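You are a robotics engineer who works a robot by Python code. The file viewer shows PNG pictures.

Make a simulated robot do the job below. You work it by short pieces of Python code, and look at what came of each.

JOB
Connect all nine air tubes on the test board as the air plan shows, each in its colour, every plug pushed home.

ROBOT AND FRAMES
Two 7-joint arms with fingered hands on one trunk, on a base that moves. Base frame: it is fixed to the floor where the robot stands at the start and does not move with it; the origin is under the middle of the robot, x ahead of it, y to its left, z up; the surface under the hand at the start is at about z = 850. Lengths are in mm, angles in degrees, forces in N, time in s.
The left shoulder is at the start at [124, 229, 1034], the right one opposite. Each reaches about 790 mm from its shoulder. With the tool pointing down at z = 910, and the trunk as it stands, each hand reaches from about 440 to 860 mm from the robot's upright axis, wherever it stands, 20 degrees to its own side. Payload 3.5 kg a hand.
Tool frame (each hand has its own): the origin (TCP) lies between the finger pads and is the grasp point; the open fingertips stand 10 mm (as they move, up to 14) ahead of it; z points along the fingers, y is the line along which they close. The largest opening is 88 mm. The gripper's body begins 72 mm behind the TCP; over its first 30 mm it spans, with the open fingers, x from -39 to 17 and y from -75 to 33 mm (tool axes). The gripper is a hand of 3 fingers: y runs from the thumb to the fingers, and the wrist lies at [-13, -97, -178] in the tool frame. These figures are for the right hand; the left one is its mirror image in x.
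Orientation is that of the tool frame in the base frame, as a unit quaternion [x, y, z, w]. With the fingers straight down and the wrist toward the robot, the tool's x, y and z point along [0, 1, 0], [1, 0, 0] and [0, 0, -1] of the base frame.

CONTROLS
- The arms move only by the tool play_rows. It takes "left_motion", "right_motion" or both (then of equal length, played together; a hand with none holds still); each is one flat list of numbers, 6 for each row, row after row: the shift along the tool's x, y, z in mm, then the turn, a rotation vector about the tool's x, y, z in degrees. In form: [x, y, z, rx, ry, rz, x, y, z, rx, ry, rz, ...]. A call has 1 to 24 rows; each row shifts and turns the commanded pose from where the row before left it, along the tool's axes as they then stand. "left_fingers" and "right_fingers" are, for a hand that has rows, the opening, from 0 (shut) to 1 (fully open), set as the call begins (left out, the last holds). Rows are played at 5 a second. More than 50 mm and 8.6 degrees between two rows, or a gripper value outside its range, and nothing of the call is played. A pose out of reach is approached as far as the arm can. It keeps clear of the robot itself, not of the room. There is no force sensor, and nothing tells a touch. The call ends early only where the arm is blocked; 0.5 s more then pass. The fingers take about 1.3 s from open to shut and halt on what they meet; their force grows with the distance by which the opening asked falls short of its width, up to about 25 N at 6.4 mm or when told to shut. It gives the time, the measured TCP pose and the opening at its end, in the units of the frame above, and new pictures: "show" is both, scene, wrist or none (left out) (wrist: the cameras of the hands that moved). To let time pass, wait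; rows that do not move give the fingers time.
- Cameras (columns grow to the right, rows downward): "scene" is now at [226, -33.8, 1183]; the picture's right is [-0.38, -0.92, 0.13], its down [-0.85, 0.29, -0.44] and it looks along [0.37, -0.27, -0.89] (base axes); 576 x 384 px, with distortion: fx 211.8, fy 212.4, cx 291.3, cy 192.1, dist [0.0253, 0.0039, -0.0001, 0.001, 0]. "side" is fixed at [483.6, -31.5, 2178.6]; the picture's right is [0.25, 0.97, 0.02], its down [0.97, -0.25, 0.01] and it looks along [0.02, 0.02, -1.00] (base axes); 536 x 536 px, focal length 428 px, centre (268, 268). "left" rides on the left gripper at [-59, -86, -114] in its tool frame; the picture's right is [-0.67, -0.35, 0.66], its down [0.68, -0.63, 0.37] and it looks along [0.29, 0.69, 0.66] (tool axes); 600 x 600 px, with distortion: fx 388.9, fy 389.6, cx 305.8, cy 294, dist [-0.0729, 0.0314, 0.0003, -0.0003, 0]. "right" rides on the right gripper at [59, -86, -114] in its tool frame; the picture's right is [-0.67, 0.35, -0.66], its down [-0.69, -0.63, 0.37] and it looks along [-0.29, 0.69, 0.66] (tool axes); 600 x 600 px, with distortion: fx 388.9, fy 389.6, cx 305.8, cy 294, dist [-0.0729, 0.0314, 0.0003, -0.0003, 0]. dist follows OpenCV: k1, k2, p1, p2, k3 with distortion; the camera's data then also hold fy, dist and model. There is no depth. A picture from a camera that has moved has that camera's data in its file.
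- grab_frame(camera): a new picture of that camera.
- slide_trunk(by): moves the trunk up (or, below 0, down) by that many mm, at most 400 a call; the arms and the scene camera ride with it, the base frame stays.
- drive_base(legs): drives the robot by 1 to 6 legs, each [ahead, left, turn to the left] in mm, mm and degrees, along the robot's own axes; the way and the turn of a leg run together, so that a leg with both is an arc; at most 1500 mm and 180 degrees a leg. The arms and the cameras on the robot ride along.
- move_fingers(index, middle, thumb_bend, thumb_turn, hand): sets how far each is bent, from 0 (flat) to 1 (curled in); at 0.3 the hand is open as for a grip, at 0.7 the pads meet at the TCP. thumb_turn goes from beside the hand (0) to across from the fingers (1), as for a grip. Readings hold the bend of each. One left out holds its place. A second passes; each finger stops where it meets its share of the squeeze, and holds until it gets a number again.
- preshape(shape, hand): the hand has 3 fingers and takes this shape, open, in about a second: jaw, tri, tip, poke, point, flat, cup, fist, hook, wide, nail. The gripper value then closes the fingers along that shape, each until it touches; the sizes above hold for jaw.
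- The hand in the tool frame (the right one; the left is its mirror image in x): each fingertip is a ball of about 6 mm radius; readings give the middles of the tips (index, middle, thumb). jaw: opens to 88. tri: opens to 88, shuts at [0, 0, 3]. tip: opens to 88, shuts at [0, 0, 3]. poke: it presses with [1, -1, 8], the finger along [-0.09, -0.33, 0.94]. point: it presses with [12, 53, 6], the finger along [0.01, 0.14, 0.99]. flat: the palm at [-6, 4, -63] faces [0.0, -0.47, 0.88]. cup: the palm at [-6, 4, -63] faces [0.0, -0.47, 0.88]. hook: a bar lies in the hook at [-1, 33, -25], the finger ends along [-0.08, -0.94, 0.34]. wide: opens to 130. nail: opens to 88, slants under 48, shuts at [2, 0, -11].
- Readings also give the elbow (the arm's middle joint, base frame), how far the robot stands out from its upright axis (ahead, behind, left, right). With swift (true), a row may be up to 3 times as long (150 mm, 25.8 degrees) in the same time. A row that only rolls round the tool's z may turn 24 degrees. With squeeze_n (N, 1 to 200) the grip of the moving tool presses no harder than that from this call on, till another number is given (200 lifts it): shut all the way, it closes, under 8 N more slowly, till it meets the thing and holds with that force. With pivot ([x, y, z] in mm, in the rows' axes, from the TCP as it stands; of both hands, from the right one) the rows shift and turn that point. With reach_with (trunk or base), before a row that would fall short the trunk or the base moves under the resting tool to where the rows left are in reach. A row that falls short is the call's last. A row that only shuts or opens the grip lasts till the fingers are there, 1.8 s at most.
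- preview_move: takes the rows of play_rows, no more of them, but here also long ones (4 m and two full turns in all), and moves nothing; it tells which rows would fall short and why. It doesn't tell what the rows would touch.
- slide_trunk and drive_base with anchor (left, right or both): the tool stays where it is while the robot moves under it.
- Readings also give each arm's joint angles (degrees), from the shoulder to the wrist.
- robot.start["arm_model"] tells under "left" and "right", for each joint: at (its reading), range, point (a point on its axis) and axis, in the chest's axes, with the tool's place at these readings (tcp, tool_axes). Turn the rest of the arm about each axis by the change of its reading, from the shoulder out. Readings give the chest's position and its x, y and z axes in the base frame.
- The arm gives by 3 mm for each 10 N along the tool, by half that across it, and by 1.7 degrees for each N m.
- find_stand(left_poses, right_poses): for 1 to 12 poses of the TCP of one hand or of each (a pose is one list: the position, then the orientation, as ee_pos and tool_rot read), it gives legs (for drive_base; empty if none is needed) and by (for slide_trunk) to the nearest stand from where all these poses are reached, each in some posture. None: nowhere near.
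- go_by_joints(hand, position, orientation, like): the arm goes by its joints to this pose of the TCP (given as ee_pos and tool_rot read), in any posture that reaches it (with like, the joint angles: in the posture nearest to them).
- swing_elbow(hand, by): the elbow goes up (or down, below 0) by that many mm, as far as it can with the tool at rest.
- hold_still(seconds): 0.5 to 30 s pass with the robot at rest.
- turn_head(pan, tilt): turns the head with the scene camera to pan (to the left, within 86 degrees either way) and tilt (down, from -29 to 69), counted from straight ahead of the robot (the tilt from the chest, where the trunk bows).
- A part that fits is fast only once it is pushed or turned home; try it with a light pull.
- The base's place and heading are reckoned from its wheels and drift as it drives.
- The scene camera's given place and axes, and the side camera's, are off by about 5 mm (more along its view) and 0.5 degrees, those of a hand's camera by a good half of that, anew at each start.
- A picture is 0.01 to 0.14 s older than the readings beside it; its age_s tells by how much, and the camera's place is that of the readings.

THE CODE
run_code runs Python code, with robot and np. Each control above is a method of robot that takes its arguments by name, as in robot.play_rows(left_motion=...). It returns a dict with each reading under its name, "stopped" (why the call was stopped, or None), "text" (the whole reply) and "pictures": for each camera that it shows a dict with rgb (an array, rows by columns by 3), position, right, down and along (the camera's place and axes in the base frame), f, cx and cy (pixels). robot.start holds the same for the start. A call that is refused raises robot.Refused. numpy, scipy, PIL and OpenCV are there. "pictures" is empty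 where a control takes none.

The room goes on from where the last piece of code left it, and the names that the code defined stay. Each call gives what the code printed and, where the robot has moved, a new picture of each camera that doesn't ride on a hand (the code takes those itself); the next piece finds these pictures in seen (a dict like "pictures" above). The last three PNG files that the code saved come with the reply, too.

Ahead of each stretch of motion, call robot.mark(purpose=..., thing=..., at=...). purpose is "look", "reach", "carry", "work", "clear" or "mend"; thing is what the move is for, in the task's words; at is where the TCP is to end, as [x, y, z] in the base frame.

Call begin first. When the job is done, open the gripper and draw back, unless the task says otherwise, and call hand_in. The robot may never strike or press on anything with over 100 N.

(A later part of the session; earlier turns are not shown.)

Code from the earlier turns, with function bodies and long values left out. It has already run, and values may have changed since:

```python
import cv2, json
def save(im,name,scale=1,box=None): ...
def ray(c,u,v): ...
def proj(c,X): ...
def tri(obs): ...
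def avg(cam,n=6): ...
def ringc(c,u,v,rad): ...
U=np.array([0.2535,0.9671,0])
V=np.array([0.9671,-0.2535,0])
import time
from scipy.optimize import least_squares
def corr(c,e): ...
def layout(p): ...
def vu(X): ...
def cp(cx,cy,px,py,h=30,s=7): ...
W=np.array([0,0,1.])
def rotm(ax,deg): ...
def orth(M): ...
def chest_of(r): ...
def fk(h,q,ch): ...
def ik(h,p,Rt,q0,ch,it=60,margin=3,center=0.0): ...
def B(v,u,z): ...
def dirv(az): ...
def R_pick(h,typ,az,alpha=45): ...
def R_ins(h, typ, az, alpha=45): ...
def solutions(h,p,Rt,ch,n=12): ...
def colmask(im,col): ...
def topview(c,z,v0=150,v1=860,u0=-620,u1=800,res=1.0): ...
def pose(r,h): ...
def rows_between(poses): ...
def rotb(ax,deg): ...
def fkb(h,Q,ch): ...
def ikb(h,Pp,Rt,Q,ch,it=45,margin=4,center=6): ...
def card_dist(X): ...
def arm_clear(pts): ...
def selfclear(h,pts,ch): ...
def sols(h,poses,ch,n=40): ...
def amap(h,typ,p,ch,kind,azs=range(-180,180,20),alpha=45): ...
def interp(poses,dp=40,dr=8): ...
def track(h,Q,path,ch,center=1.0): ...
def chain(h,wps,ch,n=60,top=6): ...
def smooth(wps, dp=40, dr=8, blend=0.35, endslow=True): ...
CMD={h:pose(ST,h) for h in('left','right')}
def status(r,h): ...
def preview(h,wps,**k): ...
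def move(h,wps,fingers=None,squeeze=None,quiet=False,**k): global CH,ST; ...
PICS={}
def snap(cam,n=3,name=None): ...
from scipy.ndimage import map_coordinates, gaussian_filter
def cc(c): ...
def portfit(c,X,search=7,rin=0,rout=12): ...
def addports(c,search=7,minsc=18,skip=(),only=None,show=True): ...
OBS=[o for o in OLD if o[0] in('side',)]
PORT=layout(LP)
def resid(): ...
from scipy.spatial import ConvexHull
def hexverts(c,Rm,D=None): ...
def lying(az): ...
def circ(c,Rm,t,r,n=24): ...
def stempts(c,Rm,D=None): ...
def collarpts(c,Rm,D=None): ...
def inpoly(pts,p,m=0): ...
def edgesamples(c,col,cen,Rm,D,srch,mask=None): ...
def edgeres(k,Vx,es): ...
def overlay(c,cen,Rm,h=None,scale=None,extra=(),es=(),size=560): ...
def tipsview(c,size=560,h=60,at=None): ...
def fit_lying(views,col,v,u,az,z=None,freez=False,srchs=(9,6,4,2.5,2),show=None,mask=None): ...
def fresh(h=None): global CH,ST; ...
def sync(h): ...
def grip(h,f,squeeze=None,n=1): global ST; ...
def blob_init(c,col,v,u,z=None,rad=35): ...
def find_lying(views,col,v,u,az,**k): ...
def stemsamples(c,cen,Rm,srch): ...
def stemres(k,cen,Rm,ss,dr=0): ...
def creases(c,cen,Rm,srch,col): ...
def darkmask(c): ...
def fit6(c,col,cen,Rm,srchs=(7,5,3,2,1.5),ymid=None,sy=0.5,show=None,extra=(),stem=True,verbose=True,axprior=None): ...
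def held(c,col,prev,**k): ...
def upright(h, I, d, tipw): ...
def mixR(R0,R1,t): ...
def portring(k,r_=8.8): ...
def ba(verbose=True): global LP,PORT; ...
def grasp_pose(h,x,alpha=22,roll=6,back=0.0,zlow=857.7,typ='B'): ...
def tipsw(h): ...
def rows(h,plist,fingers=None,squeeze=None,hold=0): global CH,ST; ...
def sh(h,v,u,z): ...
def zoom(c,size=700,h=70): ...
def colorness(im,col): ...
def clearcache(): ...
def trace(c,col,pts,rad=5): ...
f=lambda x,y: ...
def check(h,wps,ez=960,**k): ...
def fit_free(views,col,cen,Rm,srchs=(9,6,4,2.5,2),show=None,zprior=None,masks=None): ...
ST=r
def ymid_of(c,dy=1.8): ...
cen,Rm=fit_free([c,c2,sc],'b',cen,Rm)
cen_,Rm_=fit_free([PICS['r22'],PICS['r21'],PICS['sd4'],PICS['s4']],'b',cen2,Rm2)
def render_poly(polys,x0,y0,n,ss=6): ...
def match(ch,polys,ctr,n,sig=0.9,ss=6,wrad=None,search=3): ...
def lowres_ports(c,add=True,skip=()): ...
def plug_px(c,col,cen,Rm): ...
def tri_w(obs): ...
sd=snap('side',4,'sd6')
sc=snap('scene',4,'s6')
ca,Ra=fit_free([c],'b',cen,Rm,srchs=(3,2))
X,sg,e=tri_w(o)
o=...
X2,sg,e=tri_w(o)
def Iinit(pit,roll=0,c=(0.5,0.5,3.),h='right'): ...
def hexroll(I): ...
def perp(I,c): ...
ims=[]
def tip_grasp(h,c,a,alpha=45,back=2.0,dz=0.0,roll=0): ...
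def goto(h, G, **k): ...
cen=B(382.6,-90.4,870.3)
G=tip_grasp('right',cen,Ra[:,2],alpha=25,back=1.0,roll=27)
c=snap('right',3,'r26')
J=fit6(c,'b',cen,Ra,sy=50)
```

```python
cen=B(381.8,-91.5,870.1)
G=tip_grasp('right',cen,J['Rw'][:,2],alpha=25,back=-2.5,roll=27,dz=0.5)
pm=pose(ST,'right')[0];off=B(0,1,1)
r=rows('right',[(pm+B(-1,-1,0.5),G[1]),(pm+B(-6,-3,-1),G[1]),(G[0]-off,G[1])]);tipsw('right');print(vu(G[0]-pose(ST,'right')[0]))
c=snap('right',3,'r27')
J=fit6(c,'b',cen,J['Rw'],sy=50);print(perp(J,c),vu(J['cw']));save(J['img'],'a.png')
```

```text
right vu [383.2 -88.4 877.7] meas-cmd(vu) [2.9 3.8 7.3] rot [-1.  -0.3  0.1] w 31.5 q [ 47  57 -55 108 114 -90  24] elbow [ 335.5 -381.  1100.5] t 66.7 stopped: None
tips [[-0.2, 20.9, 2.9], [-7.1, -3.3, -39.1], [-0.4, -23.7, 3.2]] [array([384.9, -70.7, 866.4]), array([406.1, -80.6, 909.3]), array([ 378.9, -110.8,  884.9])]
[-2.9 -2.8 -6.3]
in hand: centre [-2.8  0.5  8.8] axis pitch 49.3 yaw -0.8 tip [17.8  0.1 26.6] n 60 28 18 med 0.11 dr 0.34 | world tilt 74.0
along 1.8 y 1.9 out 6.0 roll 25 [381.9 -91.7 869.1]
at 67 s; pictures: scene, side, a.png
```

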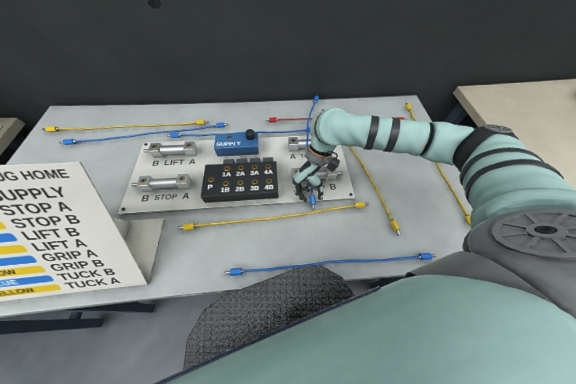

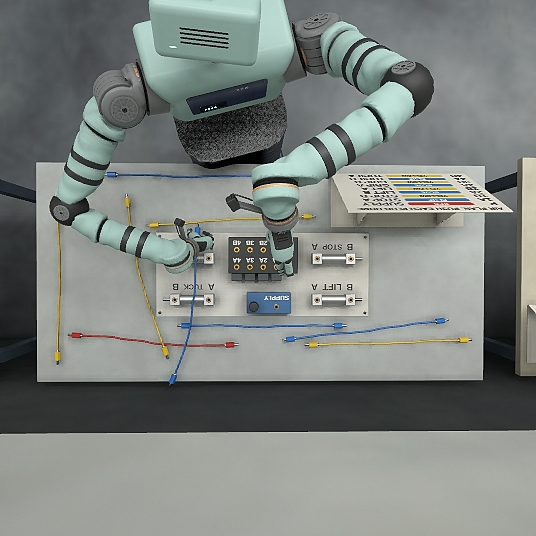

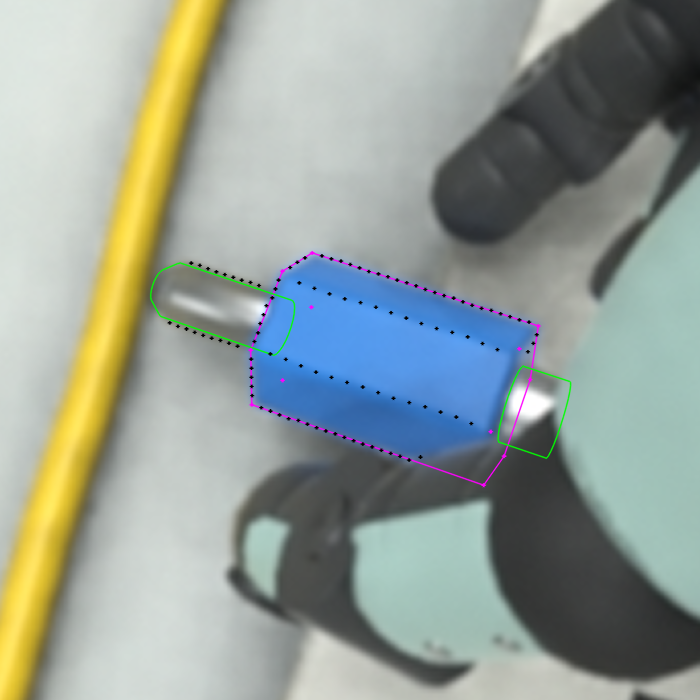

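```python
pm=pose(ST,'right')[0]
G=tip_grasp('right',B(381.8,-91.5,869.7),J['Rw'][:,2],alpha=25,back=-3.0,roll=27,dz=0.7)
r=rows('right',[(pm+B(0,0,0),G[1]),(pm+B(-2,-1,2.5),G[1]),(pm+B(-6,-2.5,1),G[1]),(G[0]-off+B(-1,0,2),G[1]),(G[0]-off,G[1])],fingers=0.3);tipsw('right');print(vu(G[0]-pose(ST,'right')[0]))
c=snap('right',3,'r28')
J=fit6(c,'b',cen,J['Rw'],sy=50);print(perp(J,c),vu(J['cw']));save(J['img'],'a.png')
```

```text
right vu [377.8 -89.8 871.9] meas-cmd(vu) [-1.9  2.4  1.8] rot [-0.2 -0.1  0.1] w 24.6 q [ 46  57 -56 108 114 -90  24] elbow [ 337.3 -381.  1096.7] t 68.2 stopped: None
tips [[1.2, 17.0, 3.3], [-7.0, -3.1, -39.4], [-0.2, -19.4, 2.5]] [array([377.5, -75.4, 862.2]), array([401.1, -81.2, 903.4]), array([ 374.5, -108. ,  878.2])]
[ 1.9 -1.4 -0.8]
in hand: centre [-8.   3.   7.9] axis pitch 50.5 yaw -4.2 tip [13.   1.  25.2] n 40 24 17 med 0.12 dr 0.49 | world tilt 77.1
along -3.7 y 4.2 out 9.2 roll 29 [381.8 -92.2 861.3]
at 68 s; pictures: scene, side, a.png
```

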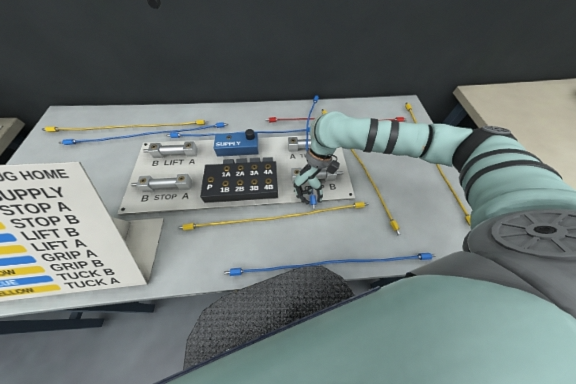

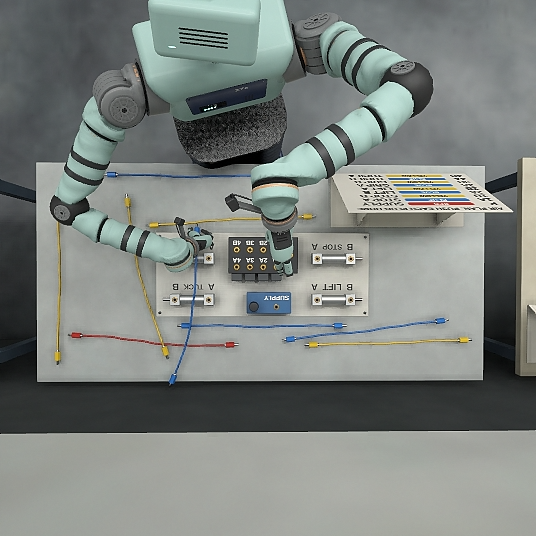

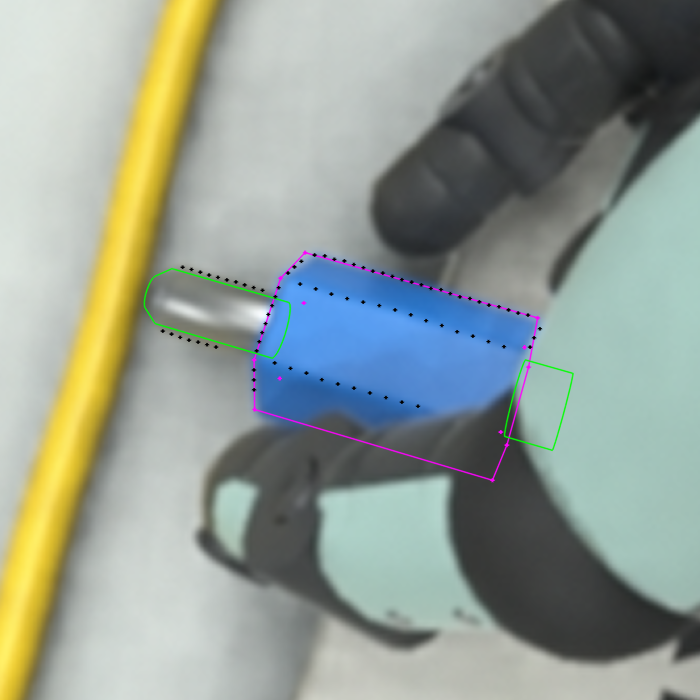

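```python
r=rows('right',[sh('right',3.0,0,-1.2)],hold=1);tipsw('right')
r=grip('right',0,squeeze=7);tipsw('right')
c=snap('right',2,'r29')
I1=held(c,'b',Iinit(49,28,(-1.5,0.5,0.5)),ymid=ymid_of(c,0.5),sy=0.15);print(perp(I1,c),vu(I1['cw']));save(I1['img'],'a.png')
```

```text
right vu [378.1 -89.4 871.6] meas-cmd(vu) [-4.7  2.8  2.7] rot [-0.2  0.  -0.3] w 23.9 q [ 46  57 -56 107 114 -91  24] elbow [ 334.8 -379.4 1099.6] t 69.1 stopped: None
tips [[1.0, 16.0, 3.1], [-7.1, -3.5, -39.0], [-0.2, -19.4, 2.5]] [array([377.7, -75.9, 862.5]), array([401.3, -81.3, 902.9]), array([ 374.8, -107.7,  877.9])]
right vu [380.7 -90.  869.9] meas-cmd(vu) [-2.1  2.2  1. ] rot [-0.2  0.1 -0. ] w 12.5 q [ 46  57 -56 107 114 -91  24] elbow [ 339.4 -376.2 1095.4] t 70.4 stopped: None
[[0.9, 11.6, 3.1], [-7.1, -2.6, -43.0], [0.0, -11.2, 2.1]] [0.66, 0.96, 0.65, 1.0]
tips [[0.9, 11.6, 3.1], [-7.1, -2.6, -43.0], [0.0, -11.2, 2.1]] [array([379.9, -80.4, 862.6]), array([405.8, -79.8, 904.1]), array([ 378.4, -100.7,  873. ])]
in hand: centre [-3.4  0.8  2.6] axis pitch 48.1 yaw -1.8 tip [16.9 -0.1 20.8] n 31 16 18 med 0.18 dr 0.41 | world tilt 74.0
along -2.9 y 0.6 out 2.6 roll 29 [382.6 -91.2 866.2]
at 70 s; pictures: scene, side, a.png
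```

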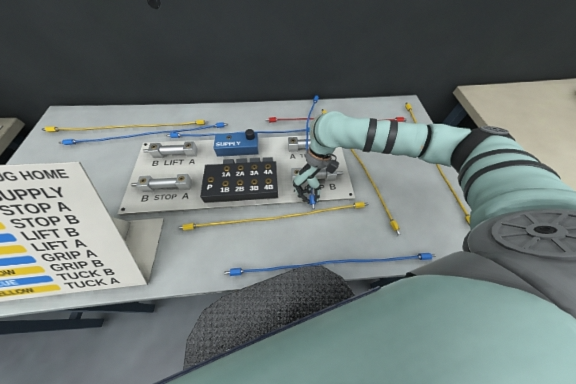

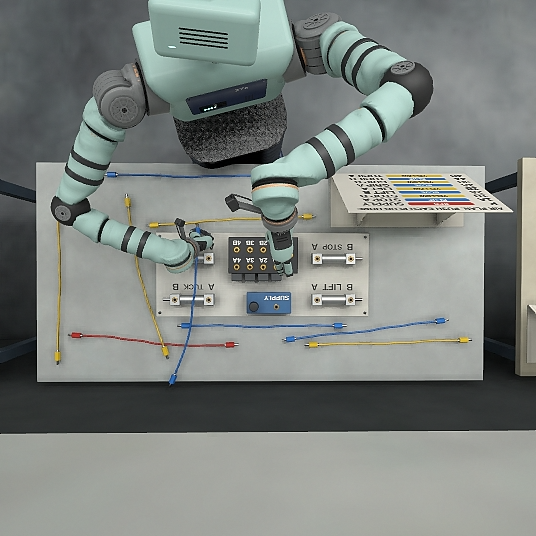

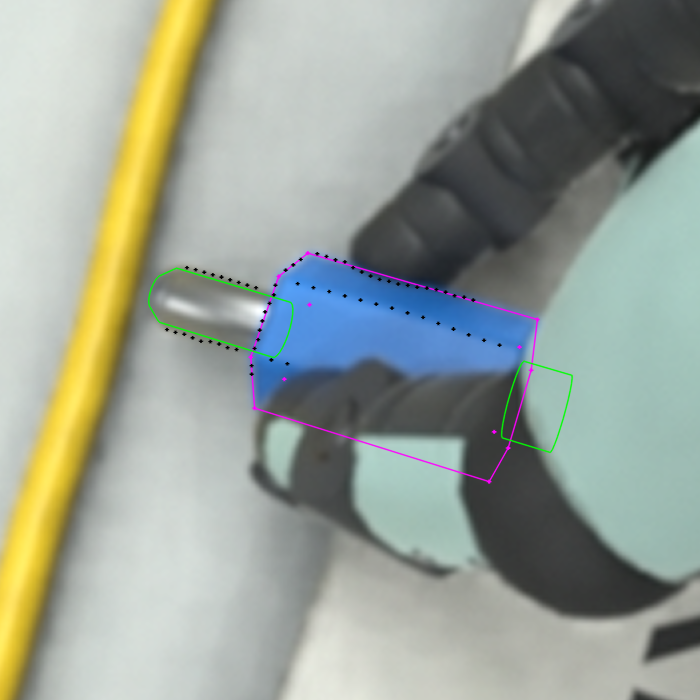

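```python
robot.mark(purpose='carry',thing='blue tube, near plug, to port 4A',at=(PORT['4A']+15*W).round().tolist())
R0_=CMD['right'][1]
r=move('right',[sh('right',-6,2,35),(B(330,-45,960),rotm(W,-8)@R0_)],dp=25);tipsw('right')
c2=snap('right',2,'r30');I2=held(c2,'b',I1,ymid=ymid_of(c2,-0.5),sy=0.15);print(perp(I2,c2));save(np.hstack([I1['img'],I2['img']]),'a.png');save(c2,'b.png',1.4)
```

```text
right vu [329.8 -44.3 960.9] meas-cmd(vu) [-0.   0.7  0.9] rot [-0.1  0.2  0.1] w 12.8 q [ 57  59 -57 124 118 -91  51] elbow [ 362.6 -368.2 1137.8] t 72.2 stopped: None
tips [[0.7, 11.9, 2.9], [-6.7, -1.6, -48.0], [0.0, -11.2, 2.1]] [array([330.8, -34.5, 953.6]), array([358.6, -35.2, 998.9]), array([326. , -54.6, 964. ])]
in hand: centre [-3.9 -0.   1.8] axis pitch 64.5 yaw -1.8 tip [20.7 -0.9 13.5] n 20 14 22 med 0.07 dr 0.30 | world tilt 88.8
along -4.1 y -0.4 out 1.2 roll 29
at 73 s; pictures: scene, side, a.png, b.png
```

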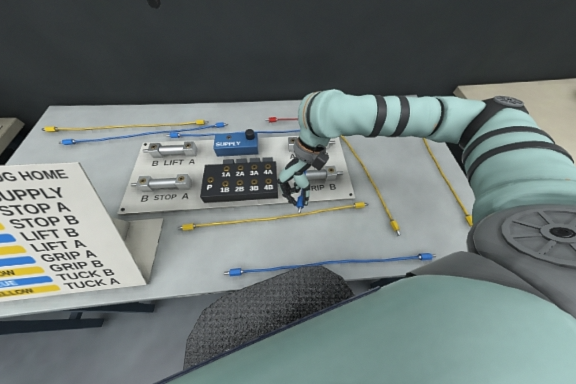

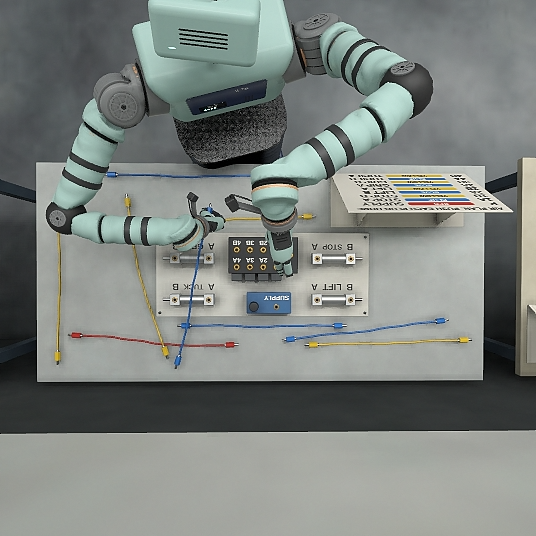

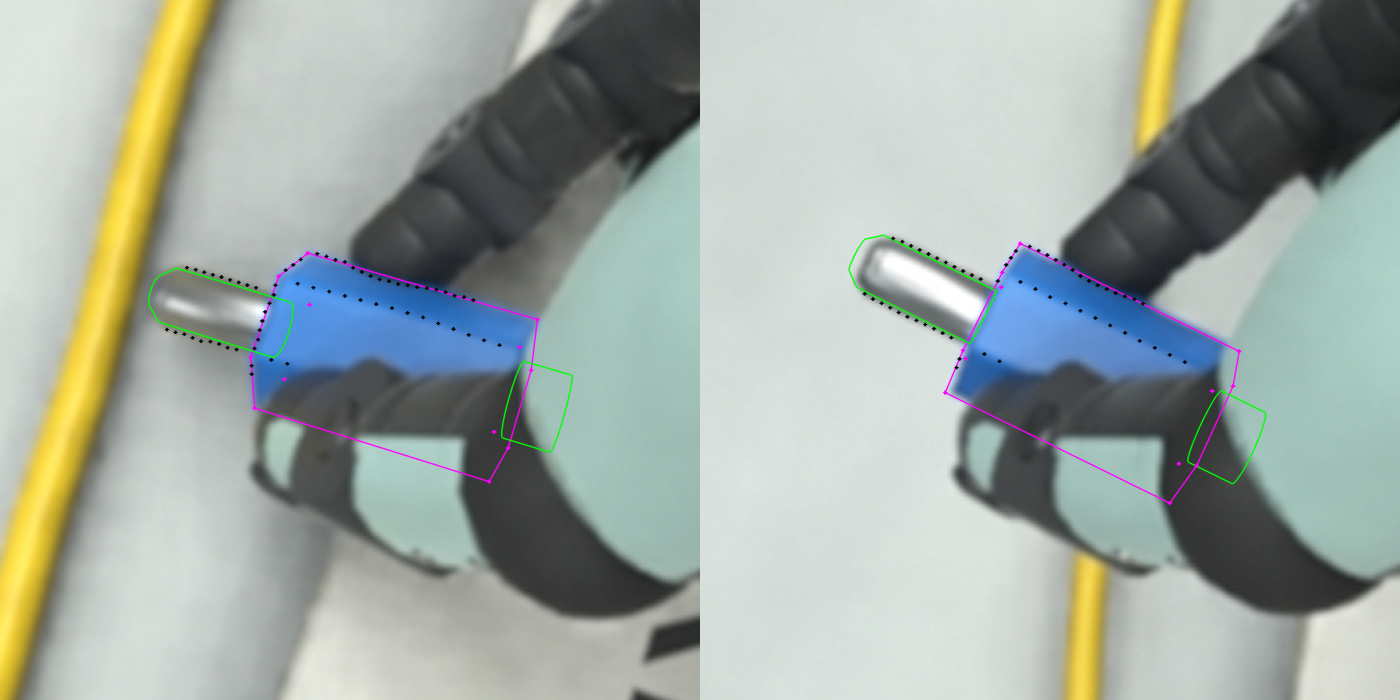

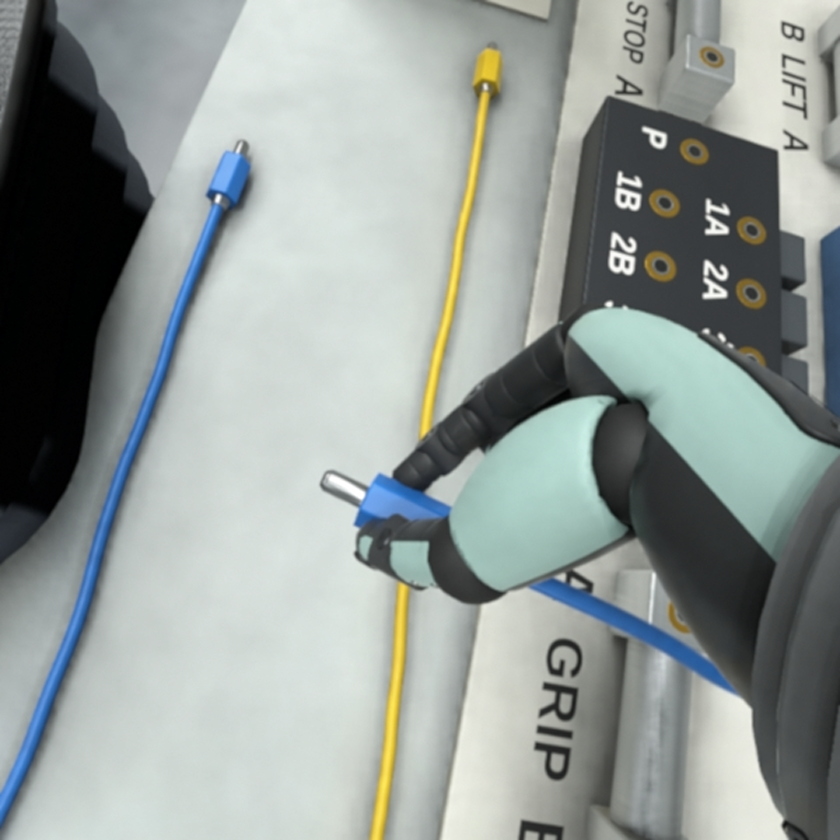

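```python
def look(h,col,I,name=None,dy=-0.5,n=2,**k):
    c=snap(h,n,name);J=held(c,col,I,ymid=ymid_of(c,dy),sy=0.15,**k);J['pic']=c;print('   ',perp(J,c));return J
r=robot.hold_still(seconds=2);ST=r
I3=look('right','b',I2)
r=grip('right',0,squeeze=14)
I4=look('right','b',I3);save(np.hstack([I3['img'],I4['img']]),'a.png')
```

```text
in hand: centre [-3.1 -1.6  1.4] axis pitch 68.5 yaw 0.8 tip [22.2 -1.2 11.4] n 26 11 22 med 0.09 dr 0.33 | world tilt 91.3
    along -3.1 y -0.5 out 0.2 roll 29
right vu [330.1 -44.4 960.7] meas-cmd(vu) [0.2 0.6 0.7] rot [-0.1  0.2  0.1] w 13.2 q [ 57  59 -57 124 118 -91  51] elbow [ 362.6 -368.2 1137.8] t 80.7 stopped: None
[[-0.2, 10.7, 2.7], [-7.7, -2.2, -46.9], [-0.9, -12.1, 2.9]] [0.66, 0.99, 0.65, 1.0]
in hand: centre [-2.8 -1.2  1.9] axis pitch 73.0 yaw 0.4 tip [23.3 -1.   9.8] n 27 10 22 med 0.11 dr 0.33 | world tilt 95.5
    along -2.4 y -0.5 out -0.2 roll 31
at 81 s; pictures: scene, side, a.png
```

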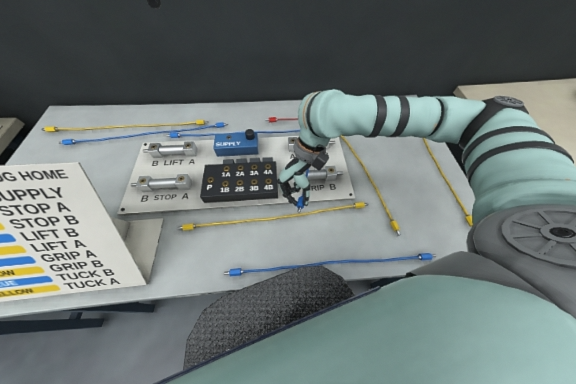

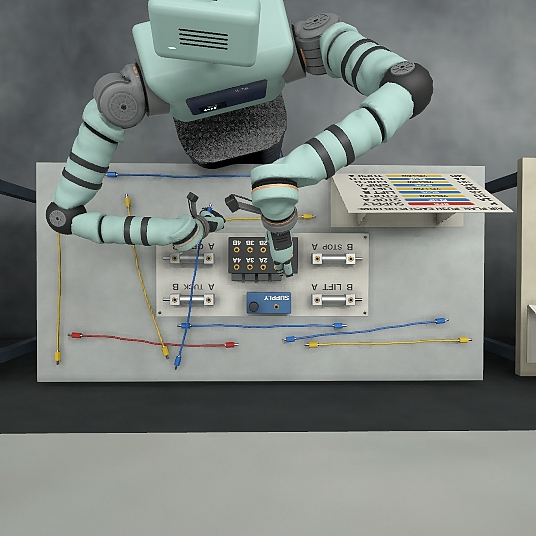

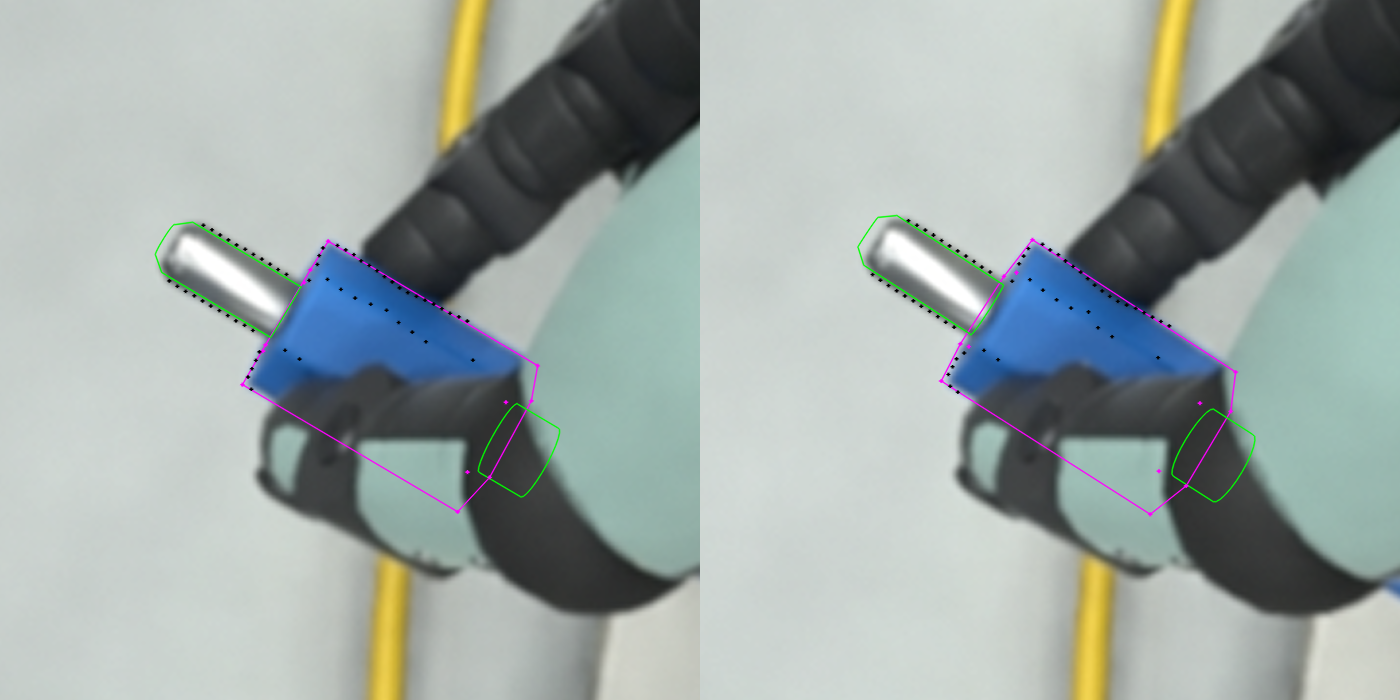

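```python
def ins_pose(h,I,d,tipw,beta=None):
    # as upright(), but with the hand at tilt beta; the plug leans by what is left
    if beta is None: return upright(h,I,d,tipw)
    R=R_ins(h,'B',d,90-beta);return np.array(tipw)-R@I['tip'],R
I=I4
H=ins_pose('right',I,-112,PORT['4A']+28*W,beta=52)
wp=[(B(400,5,985),mixR(CMD['right'][1],H[1],0.65)),H]
ok,T=check('right',wp+[(H[0]-45*W,H[1])]);assert ok and T['ez'][0]>960
r=move('right',wp,fingers=0,squeeze=16,dp=35,dr=8);tipsw('right')
c=snap('right',1,'r31');save(c,'b.png',1.5)
I5=held(c,'b',I,ymid=ymid_of(c,-0.5),sy=0.15,srchs=(12,7,5,3,2,1.5));print(perp(I5,c));save(I5['img'],'a.png')
```

```text
track {'Q': [96.0, 1.0, -121.0, 50.0, 135.0, -131.0, 132.0], 'err': 0.0, 'mg': 20.0, 'ez': 1145.0, 'card': 130.0, 'self': 143.0, 'trav': 128.0}
15 rows: every row is in reach
right vu [488.5  24.4 949. ] meas-cmd(vu) [-0.   1.1  0.1] rot [-0.2  0.2  0.2] w 14.0 q [ 102    6 -118   59  140 -136  137] elbow [ 365.6  -47.9 1226.3] t 84.6 stopped: None
tips [[-0.1, 11.4, 2.2], [-6.7, -2.5, -49.7], [3.5, -12.1, 1.9]] [array([498.4,  18.5, 947.8]), array([499. ,  57.7, 985. ]), array([477.5,  29.5, 945. ])]
in hand: centre [12.1 -1.6 -1.9] axis pitch 123.3 yaw -4.1 tip [ 34.8  -3.6 -16.9] n 17 0 4 med 0.17 dr -0.11 | world tilt 71.6
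along 10.9 y -1.3 out 2.4 roll 4
at 85 s; pictures: scene, side, b.png, a.png
```

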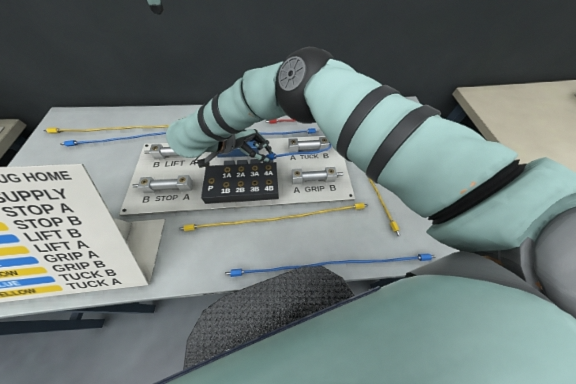

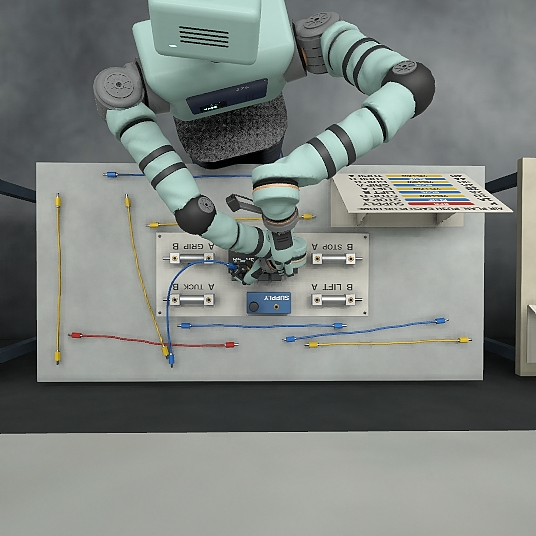

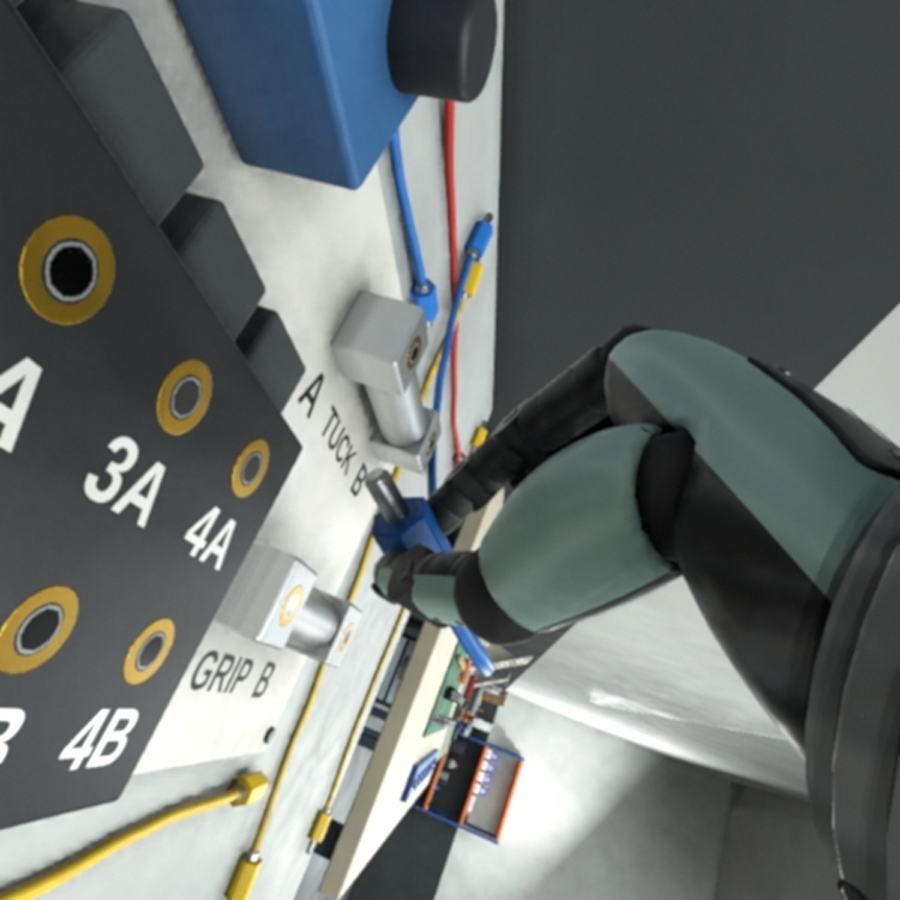

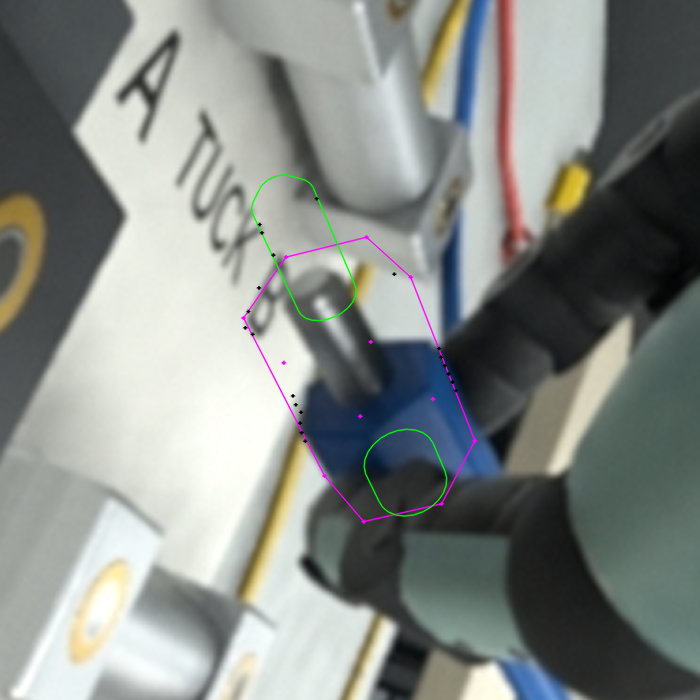

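```python
robot.mark(purpose='mend',thing='blue tube, near plug: lay it down to grip with a stop finger',at=B(298,-112,862).round().tolist())
Rl=rotm(dirv(172),8)@R_pick('right','B',172,35)
wp=[(B(385,-50,975),mixR(CMD['right'][1],Rl,0.55)),(B(303,-110,905),Rl),(B(300,-112,872),Rl)]
ok,T=check('right',wp);assert ok and T['ez'][0]>960
r=move('right',wp,dp=30,dr=8);tipsw('right')
c=snap('right',1,'r32');save(c,'b.png',1.5)
I6=held(c,'b',Iinit(60,30,(-2.5,-1,1.5)),ymid=ymid_of(c,-0.5),sy=0.15,srchs=(9,7,5,3,2,1.5));print(perp(I6,c));save(I6['img'],'a.png')
```

```text
track {'Q': [43.0, 74.0, -71.0, 118.0, 126.0, -54.0, -8.0], 'err': 0.0, 'mg': 13.0, 'ez': 1150.0, 'card': 134.0, 'self': 148.0, 'trav': 179.0}
17 rows: every row is in reach
right vu [ 299.4 -111.6  873.2] meas-cmd(vu) [-0.4  0.4  1.2] rot [-0.1 -0.2  0.1] w 10.6 q [ 37  72 -62 119 123 -59  -3] elbow [ 285.6 -445.5 1130.4] t 90.7 stopped: None
tips [[5.4, 8.1, 2.9], [-6.7, -2.5, -49.7], [-1.9, -8.7, 2.1]] [array([ 294.5, -102.7,  872.8]), array([ 333.3, -113.8,  910.2]), array([ 298.5, -120.5,  871.6])]
in hand: centre [-2.8 -0.6  2.1] axis pitch 69.5 yaw -2.9 tip [22.7 -2.  11.6] n 16 13 22 med 0.09 dr 0.33 | world tilt 104.5
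along -4.4 y -0.3 out 1.2 roll 30
at 91 s; pictures: scene, side, b.png, a.png
```

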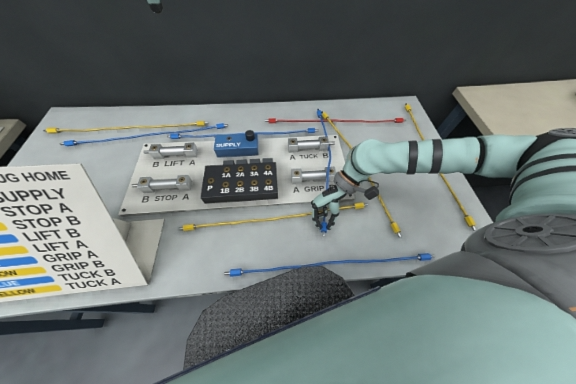

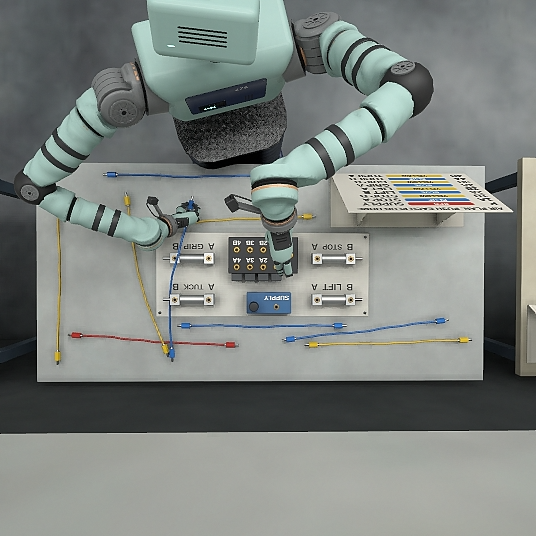

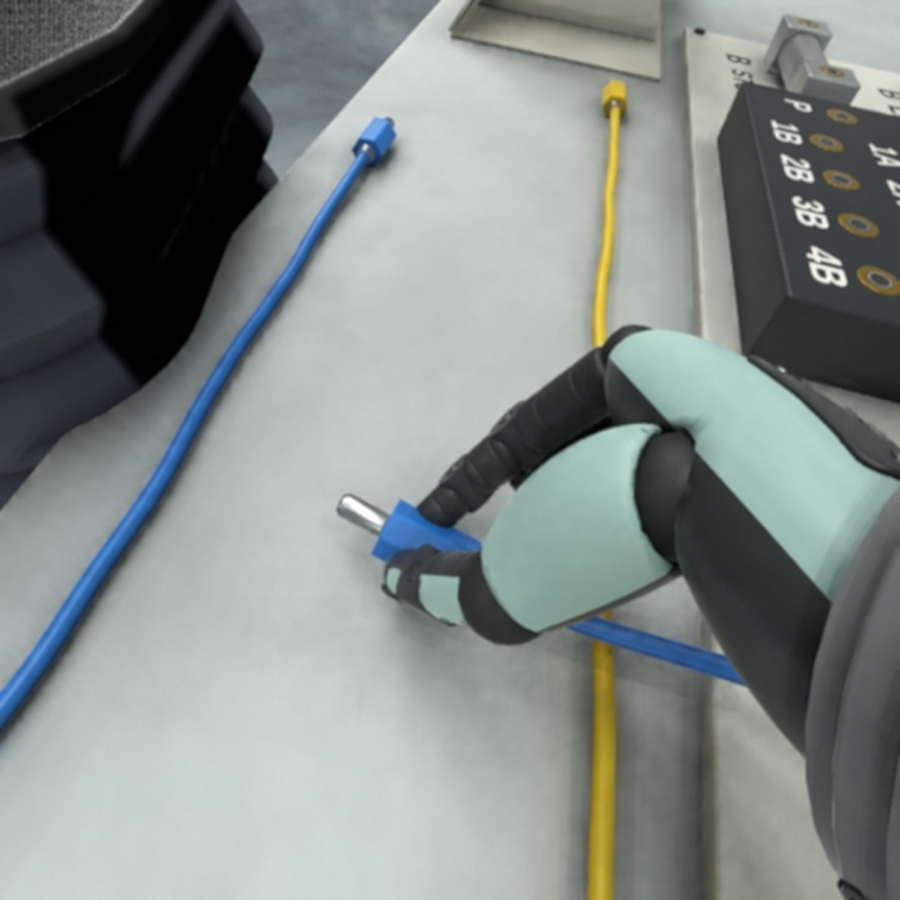

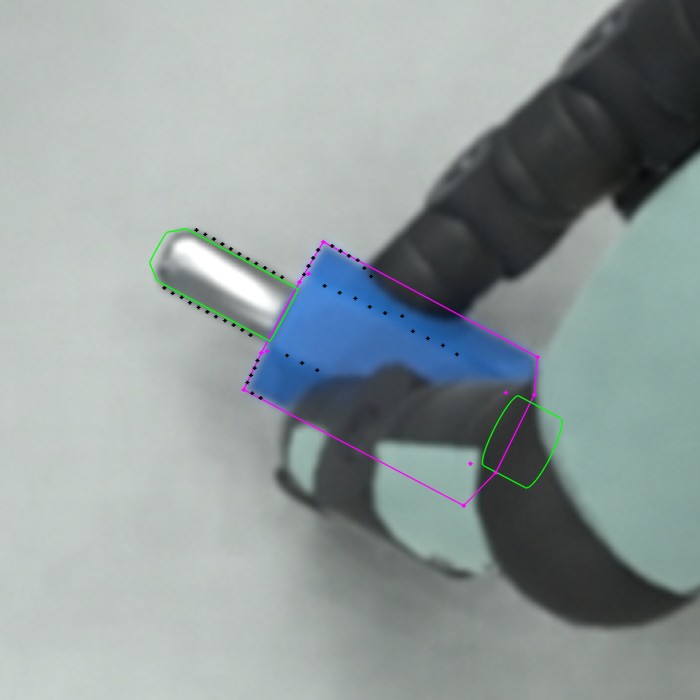

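```python
r=move('right',[sh('right',0,0,-10)],dp=8)
r=grip('right',0.4,squeeze=200)
Rh=R_pick('right','B',172,42)
r=move('right',[(B(318,-112,905),Rh)],dp=25)
r=robot.preshape(shape='jaw',hand='right');ST=r;status(r,'right');print(r['right_fingertips'],r['right_bend'])
time.sleep(0.7);c=snap('right',3,'r33');save(c,'b.png',1.5)
sd=snap('side',4,'sd7');sc=snap('scene',4,'s7')
x=find_lying([c],'b',300,-112,172,show='a.png')
```

```text
right vu [ 300.5 -112.5  864.1] meas-cmd(vu) [ 0.6 -0.6  2.1] rot [-0.1 -0.2  0.1] w 10.5 q [ 36  71 -62 118 122 -59  -4] elbow [ 287.6 -446.1 1125.6] t 92.7 stopped: None
right vu [ 300.5 -111.3  863.5] meas-cmd(vu) [0.6 0.6 1.5] rot [-0.1 -0.2  0.1] w 35.0 q [ 36  71 -62 118 122 -59  -4] elbow [ 287.6 -446.1 1125.6] t 94.9 stopped: None
[[-0.1, 23.4, 2.9], [-7.1, -2.7, -39.6], [1.2, -24.4, 1.8]] [0.54, 0.93, 0.53, 1.0]
right vu [ 317.4 -111.3  904.5] meas-cmd(vu) [-0.4  0.6 -0.5] rot [-0.2 -0.5 -0.2] w 36.8 q [ 35  73 -56 113 142 -65 -15] elbow [ 284.3 -450.2 1134.2] t 95.8 stopped: None
right vu [ 317.5 -111.7  905. ] meas-cmd(vu) [-0.3  0.3  0. ] rot [-0.2 -0.4 -0.2] w 80.8 q [ 35  73 -56 113 142 -65 -15] elbow [ 284.3 -450.2 1134.2] t 96.7 stopped: None
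[[4.1, 47.1, 3.1], [-9.4, 44.8, 3.8], [-0.1, -49.7, 1.8]] [0.32, 0.35, 0.33, 0.98]
plug [ 298.4 -107.2  176.3  858. ] 54 0.22
at 97 s; pictures: scene, side, b.png, a.png
```

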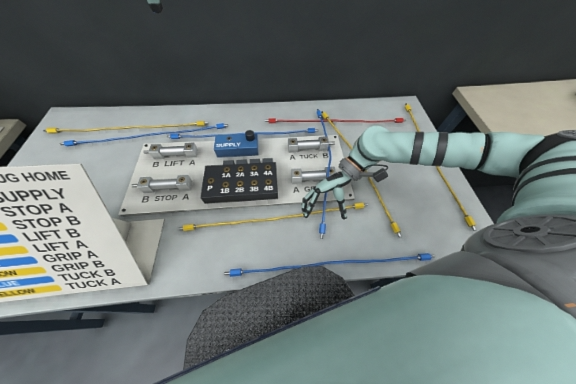

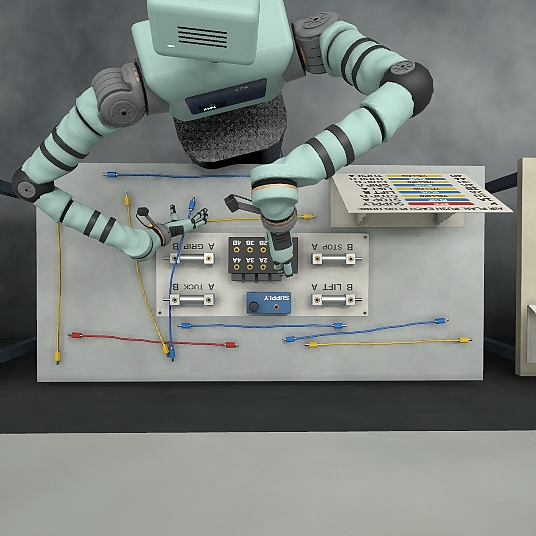

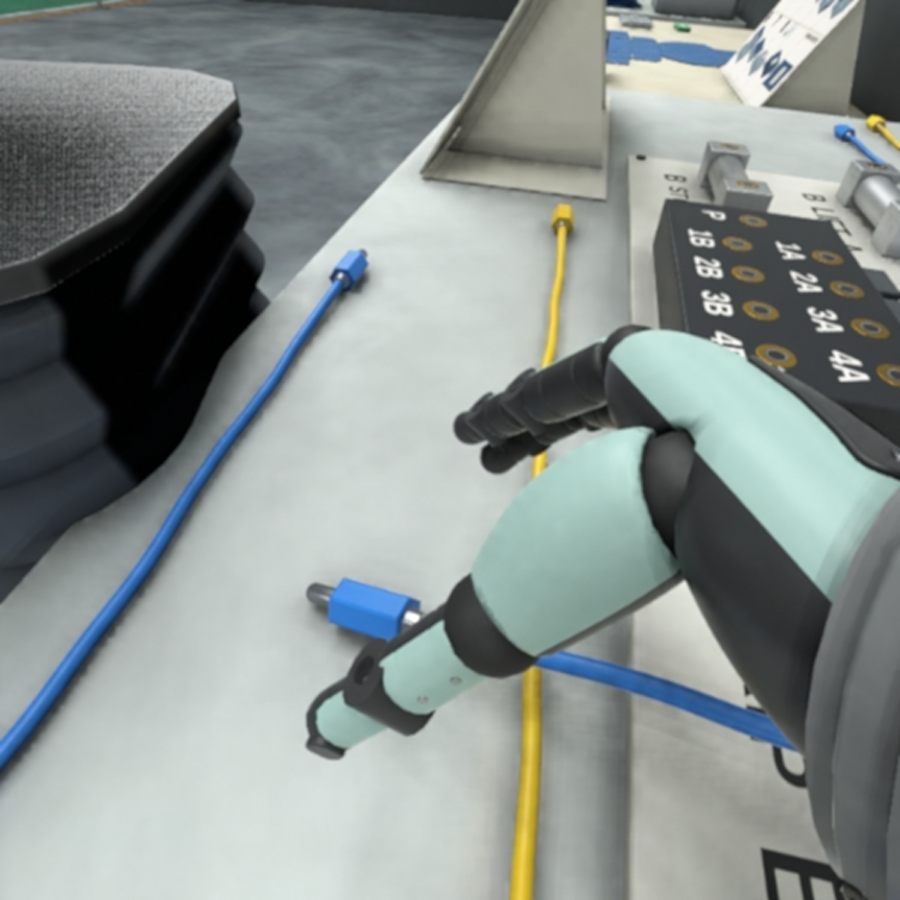

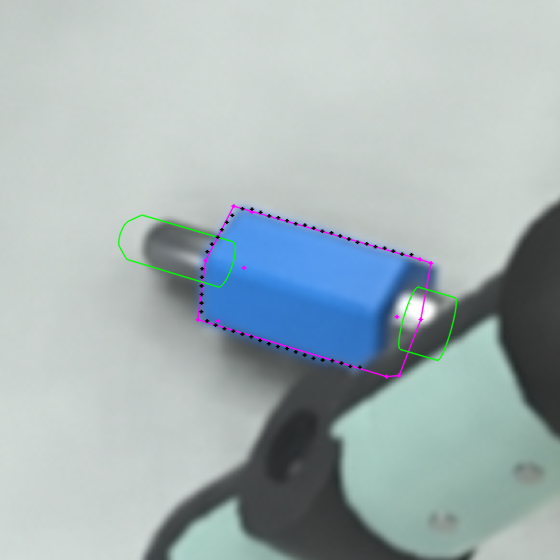

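```python
def locate(c,col,cen,Rm,lows=(),show='a.png',srchs=(9,6,4,2.5,2),zprior=None):
    # orientation from the hand camera; depth from it and the far cameras together
    ca,Ra=fit_free([c],col,cen,Rm,srchs=srchs,show=show,zprior=zprior)
    k=cc(c);o,r_=ray(k,*proj(k,ca));M=(np.eye(3)-np.outer(r_,r_))/0.4**2+np.outer(r_,r_)/3.0**2;A=M.copy();b=M@ca
    for cam in lows:
        m=plug_px(cam,col,ca,Ra)
        if m and m[1]>0.93:
            o2,r2_=ray(cc(cam),*m[0]);M=(np.eye(3)-np.outer(r2_,r2_))/0.7**2;A+=M;b+=M@o2;print('  used',cam['cam'],round(m[1],3),(m[0]-proj(cc(cam),ca)).round(2))
    X=np.linalg.solve(A,b);print('  ->',vu(X),np.sqrt(np.diag(np.linalg.inv(A))).round(1),'corner tilt %.0f'%(((np.degrees(np.arctan2(Ra[2,0],Ra[2,1]))+30)%60)-30))
    return X,Ra
cen,Rm=locate(c,'b',B(x[0],x[1],860),rotm(np.cross(W,dirv(176)),12)@lying(176),lows=(sd,sc))
TT=np.array([0,-11.5,2.2]);MM=np.array([-9.3,11.5,3.0]);II=np.array([5.3,14.2,3.2])
def hinge(h,p):
    mx=np.array([1 if h=='right' else -1,1,1]);e=(MM-TT)/np.linalg.norm(MM-TT);z_=np.array([0,0,1.])-e*e[2];z_/=np.linalg.norm(z_);x_=np.cross(e,z_)
    a=np.cos(np.radians(p))*z_+np.sin(np.radians(p))*x_
    return e*mx,a*mx,(MM+TT)/2*mx
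def pinch_pose(h,c,a,p=42,rho=15,back=4.0,dz=0.0):
    a=np.array(a)/np.linalg.norm(a);lat=np.cross(a,W)*(1 if h=='right' else -1);lat/=np.linalg.norm(lat);up=W-a*(a@W);up/=np.linalg.norm(up)
    ew=np.cos(np.radians(rho))*lat-np.sin(np.radians(rho))*up
    e,at,mid=hinge(h,p);R=orth(np.stack([a,ew,np.cross(a,ew)],1)@np.stack([at,e,np.cross(at,e)],1).T)
    return np.array(c)-a*back+dz*W-R@mid,R
def tipsat(h,G,ys=(14.2,11.5,-11.5)):
    mx=np.array([1 if h=='right' else -1,1,1]);return [vu(G[0]+G[1]@(np.array([t[0],y,t[2]])*mx)) for t,y in zip((II,MM,TT),ys)]
for rho in(15,22):
    G=pinch_pose('right',cen,Rm[:,2],rho=rho);print(rho,tipsat('right',G),tipsat('right',G,(22,20,-20)),'alpha',np.degrees(np.arccos(-G[1][2,2])).round(),'y up',G[1][2,1].round(2))
```

```text
plug [ 299.7 -109.6  861.9] az 169.8 dip 10.5 tip [ 273.4 -104.8  856.9] 79 0.09
  used scene 0.983 [-0.1  -0.49]
  -> [ 300.1 -109.8  862.6] [0.4 0.5 0.9] corner tilt 1
15 [array([295.1, -96.9, 869.2]), array([306.7, -98.8, 860.2]), array([ 301.3, -122.2,  866.5])] [array([294.6, -89.1, 869.3]), array([306.2, -90.3, 860.3]), array([ 301.8, -130.7,  866.5])] alpha 39.0 y up 0.01
22 [array([295.5, -96.1, 867.7]), array([306.9, -99.4, 858.8]), array([ 301.1, -121.7,  867.9])] [array([295.2, -88.3, 866.9]), array([306.6, -90.9, 857.8]), array([ 301.4, -130.1,  868.9])] alpha 41.0 y up -0.11
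at 97 s; pictures: a.png
```

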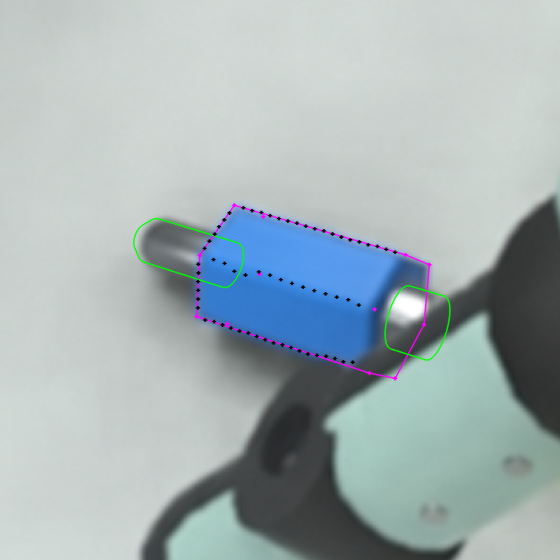

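```python
cen=B(299.9,-109.7,861.8)
G=pinch_pose('right',cen,Rm[:,2],rho=19)
robot.mark(purpose='reach',thing='blue tube, near plug',at=G[0].round().tolist())
off=pose(ST,'right')[0]-CMD['right'][0]
wp=[(G[0]+22*W-off,G[1]),(G[0]-off,G[1])]
ok,T=check('right',wp);assert ok
r=move('right',wp,fingers=0.33,dp=12,dr=5);tipsw('right');print(vu(G[0]-pose(ST,'right')[0]),ST['right_bend'])
c=snap('right',3,'r34');tp,tR=c['tool']
ca,Ra=fit_free([c],'b',cen,Rm,srchs=(6,4,2.5,2),show='a.png',zprior=(861.8,0.3))
```

```text
track {'Q': [36.0, 65.0, -59.0, 109.0, 136.0, -74.0, -13.0], 'err': 0.0, 'mg': 25.0, 'ez': 1102.0, 'card': 484.0, 'self': 211.0, 'trav': 11.0}
2 rows: every row is in reach
right vu [ 302.1 -110.1  868.3] meas-cmd(vu) [0.1 0.3 0.8] rot [ 0.1 -0.2  0.1] w 29.3 q [ 38  66 -62 110 136 -72 -14] elbow [ 298.9 -429.7 1113.1] t 98.2 stopped: None
tips [[5.1, 16.0, 2.7], [-8.9, 18.1, 2.7], [-0.3, -21.9, 1.7]] [array([295.8, -94.3, 868.4]), array([306.5, -92.3, 859.4]), array([ 302.2, -132. ,  868.2])]
[-0.4 -0.1 -0.8] [0.62, 0.59, 0.55, 1.0]
plug [ 299.9 -109.7  861.6] az 169.7 dip 9.6 tip [ 273.5 -104.9  857.1] 97 0.08
at 98 s; pictures: scene, side, a.png
```

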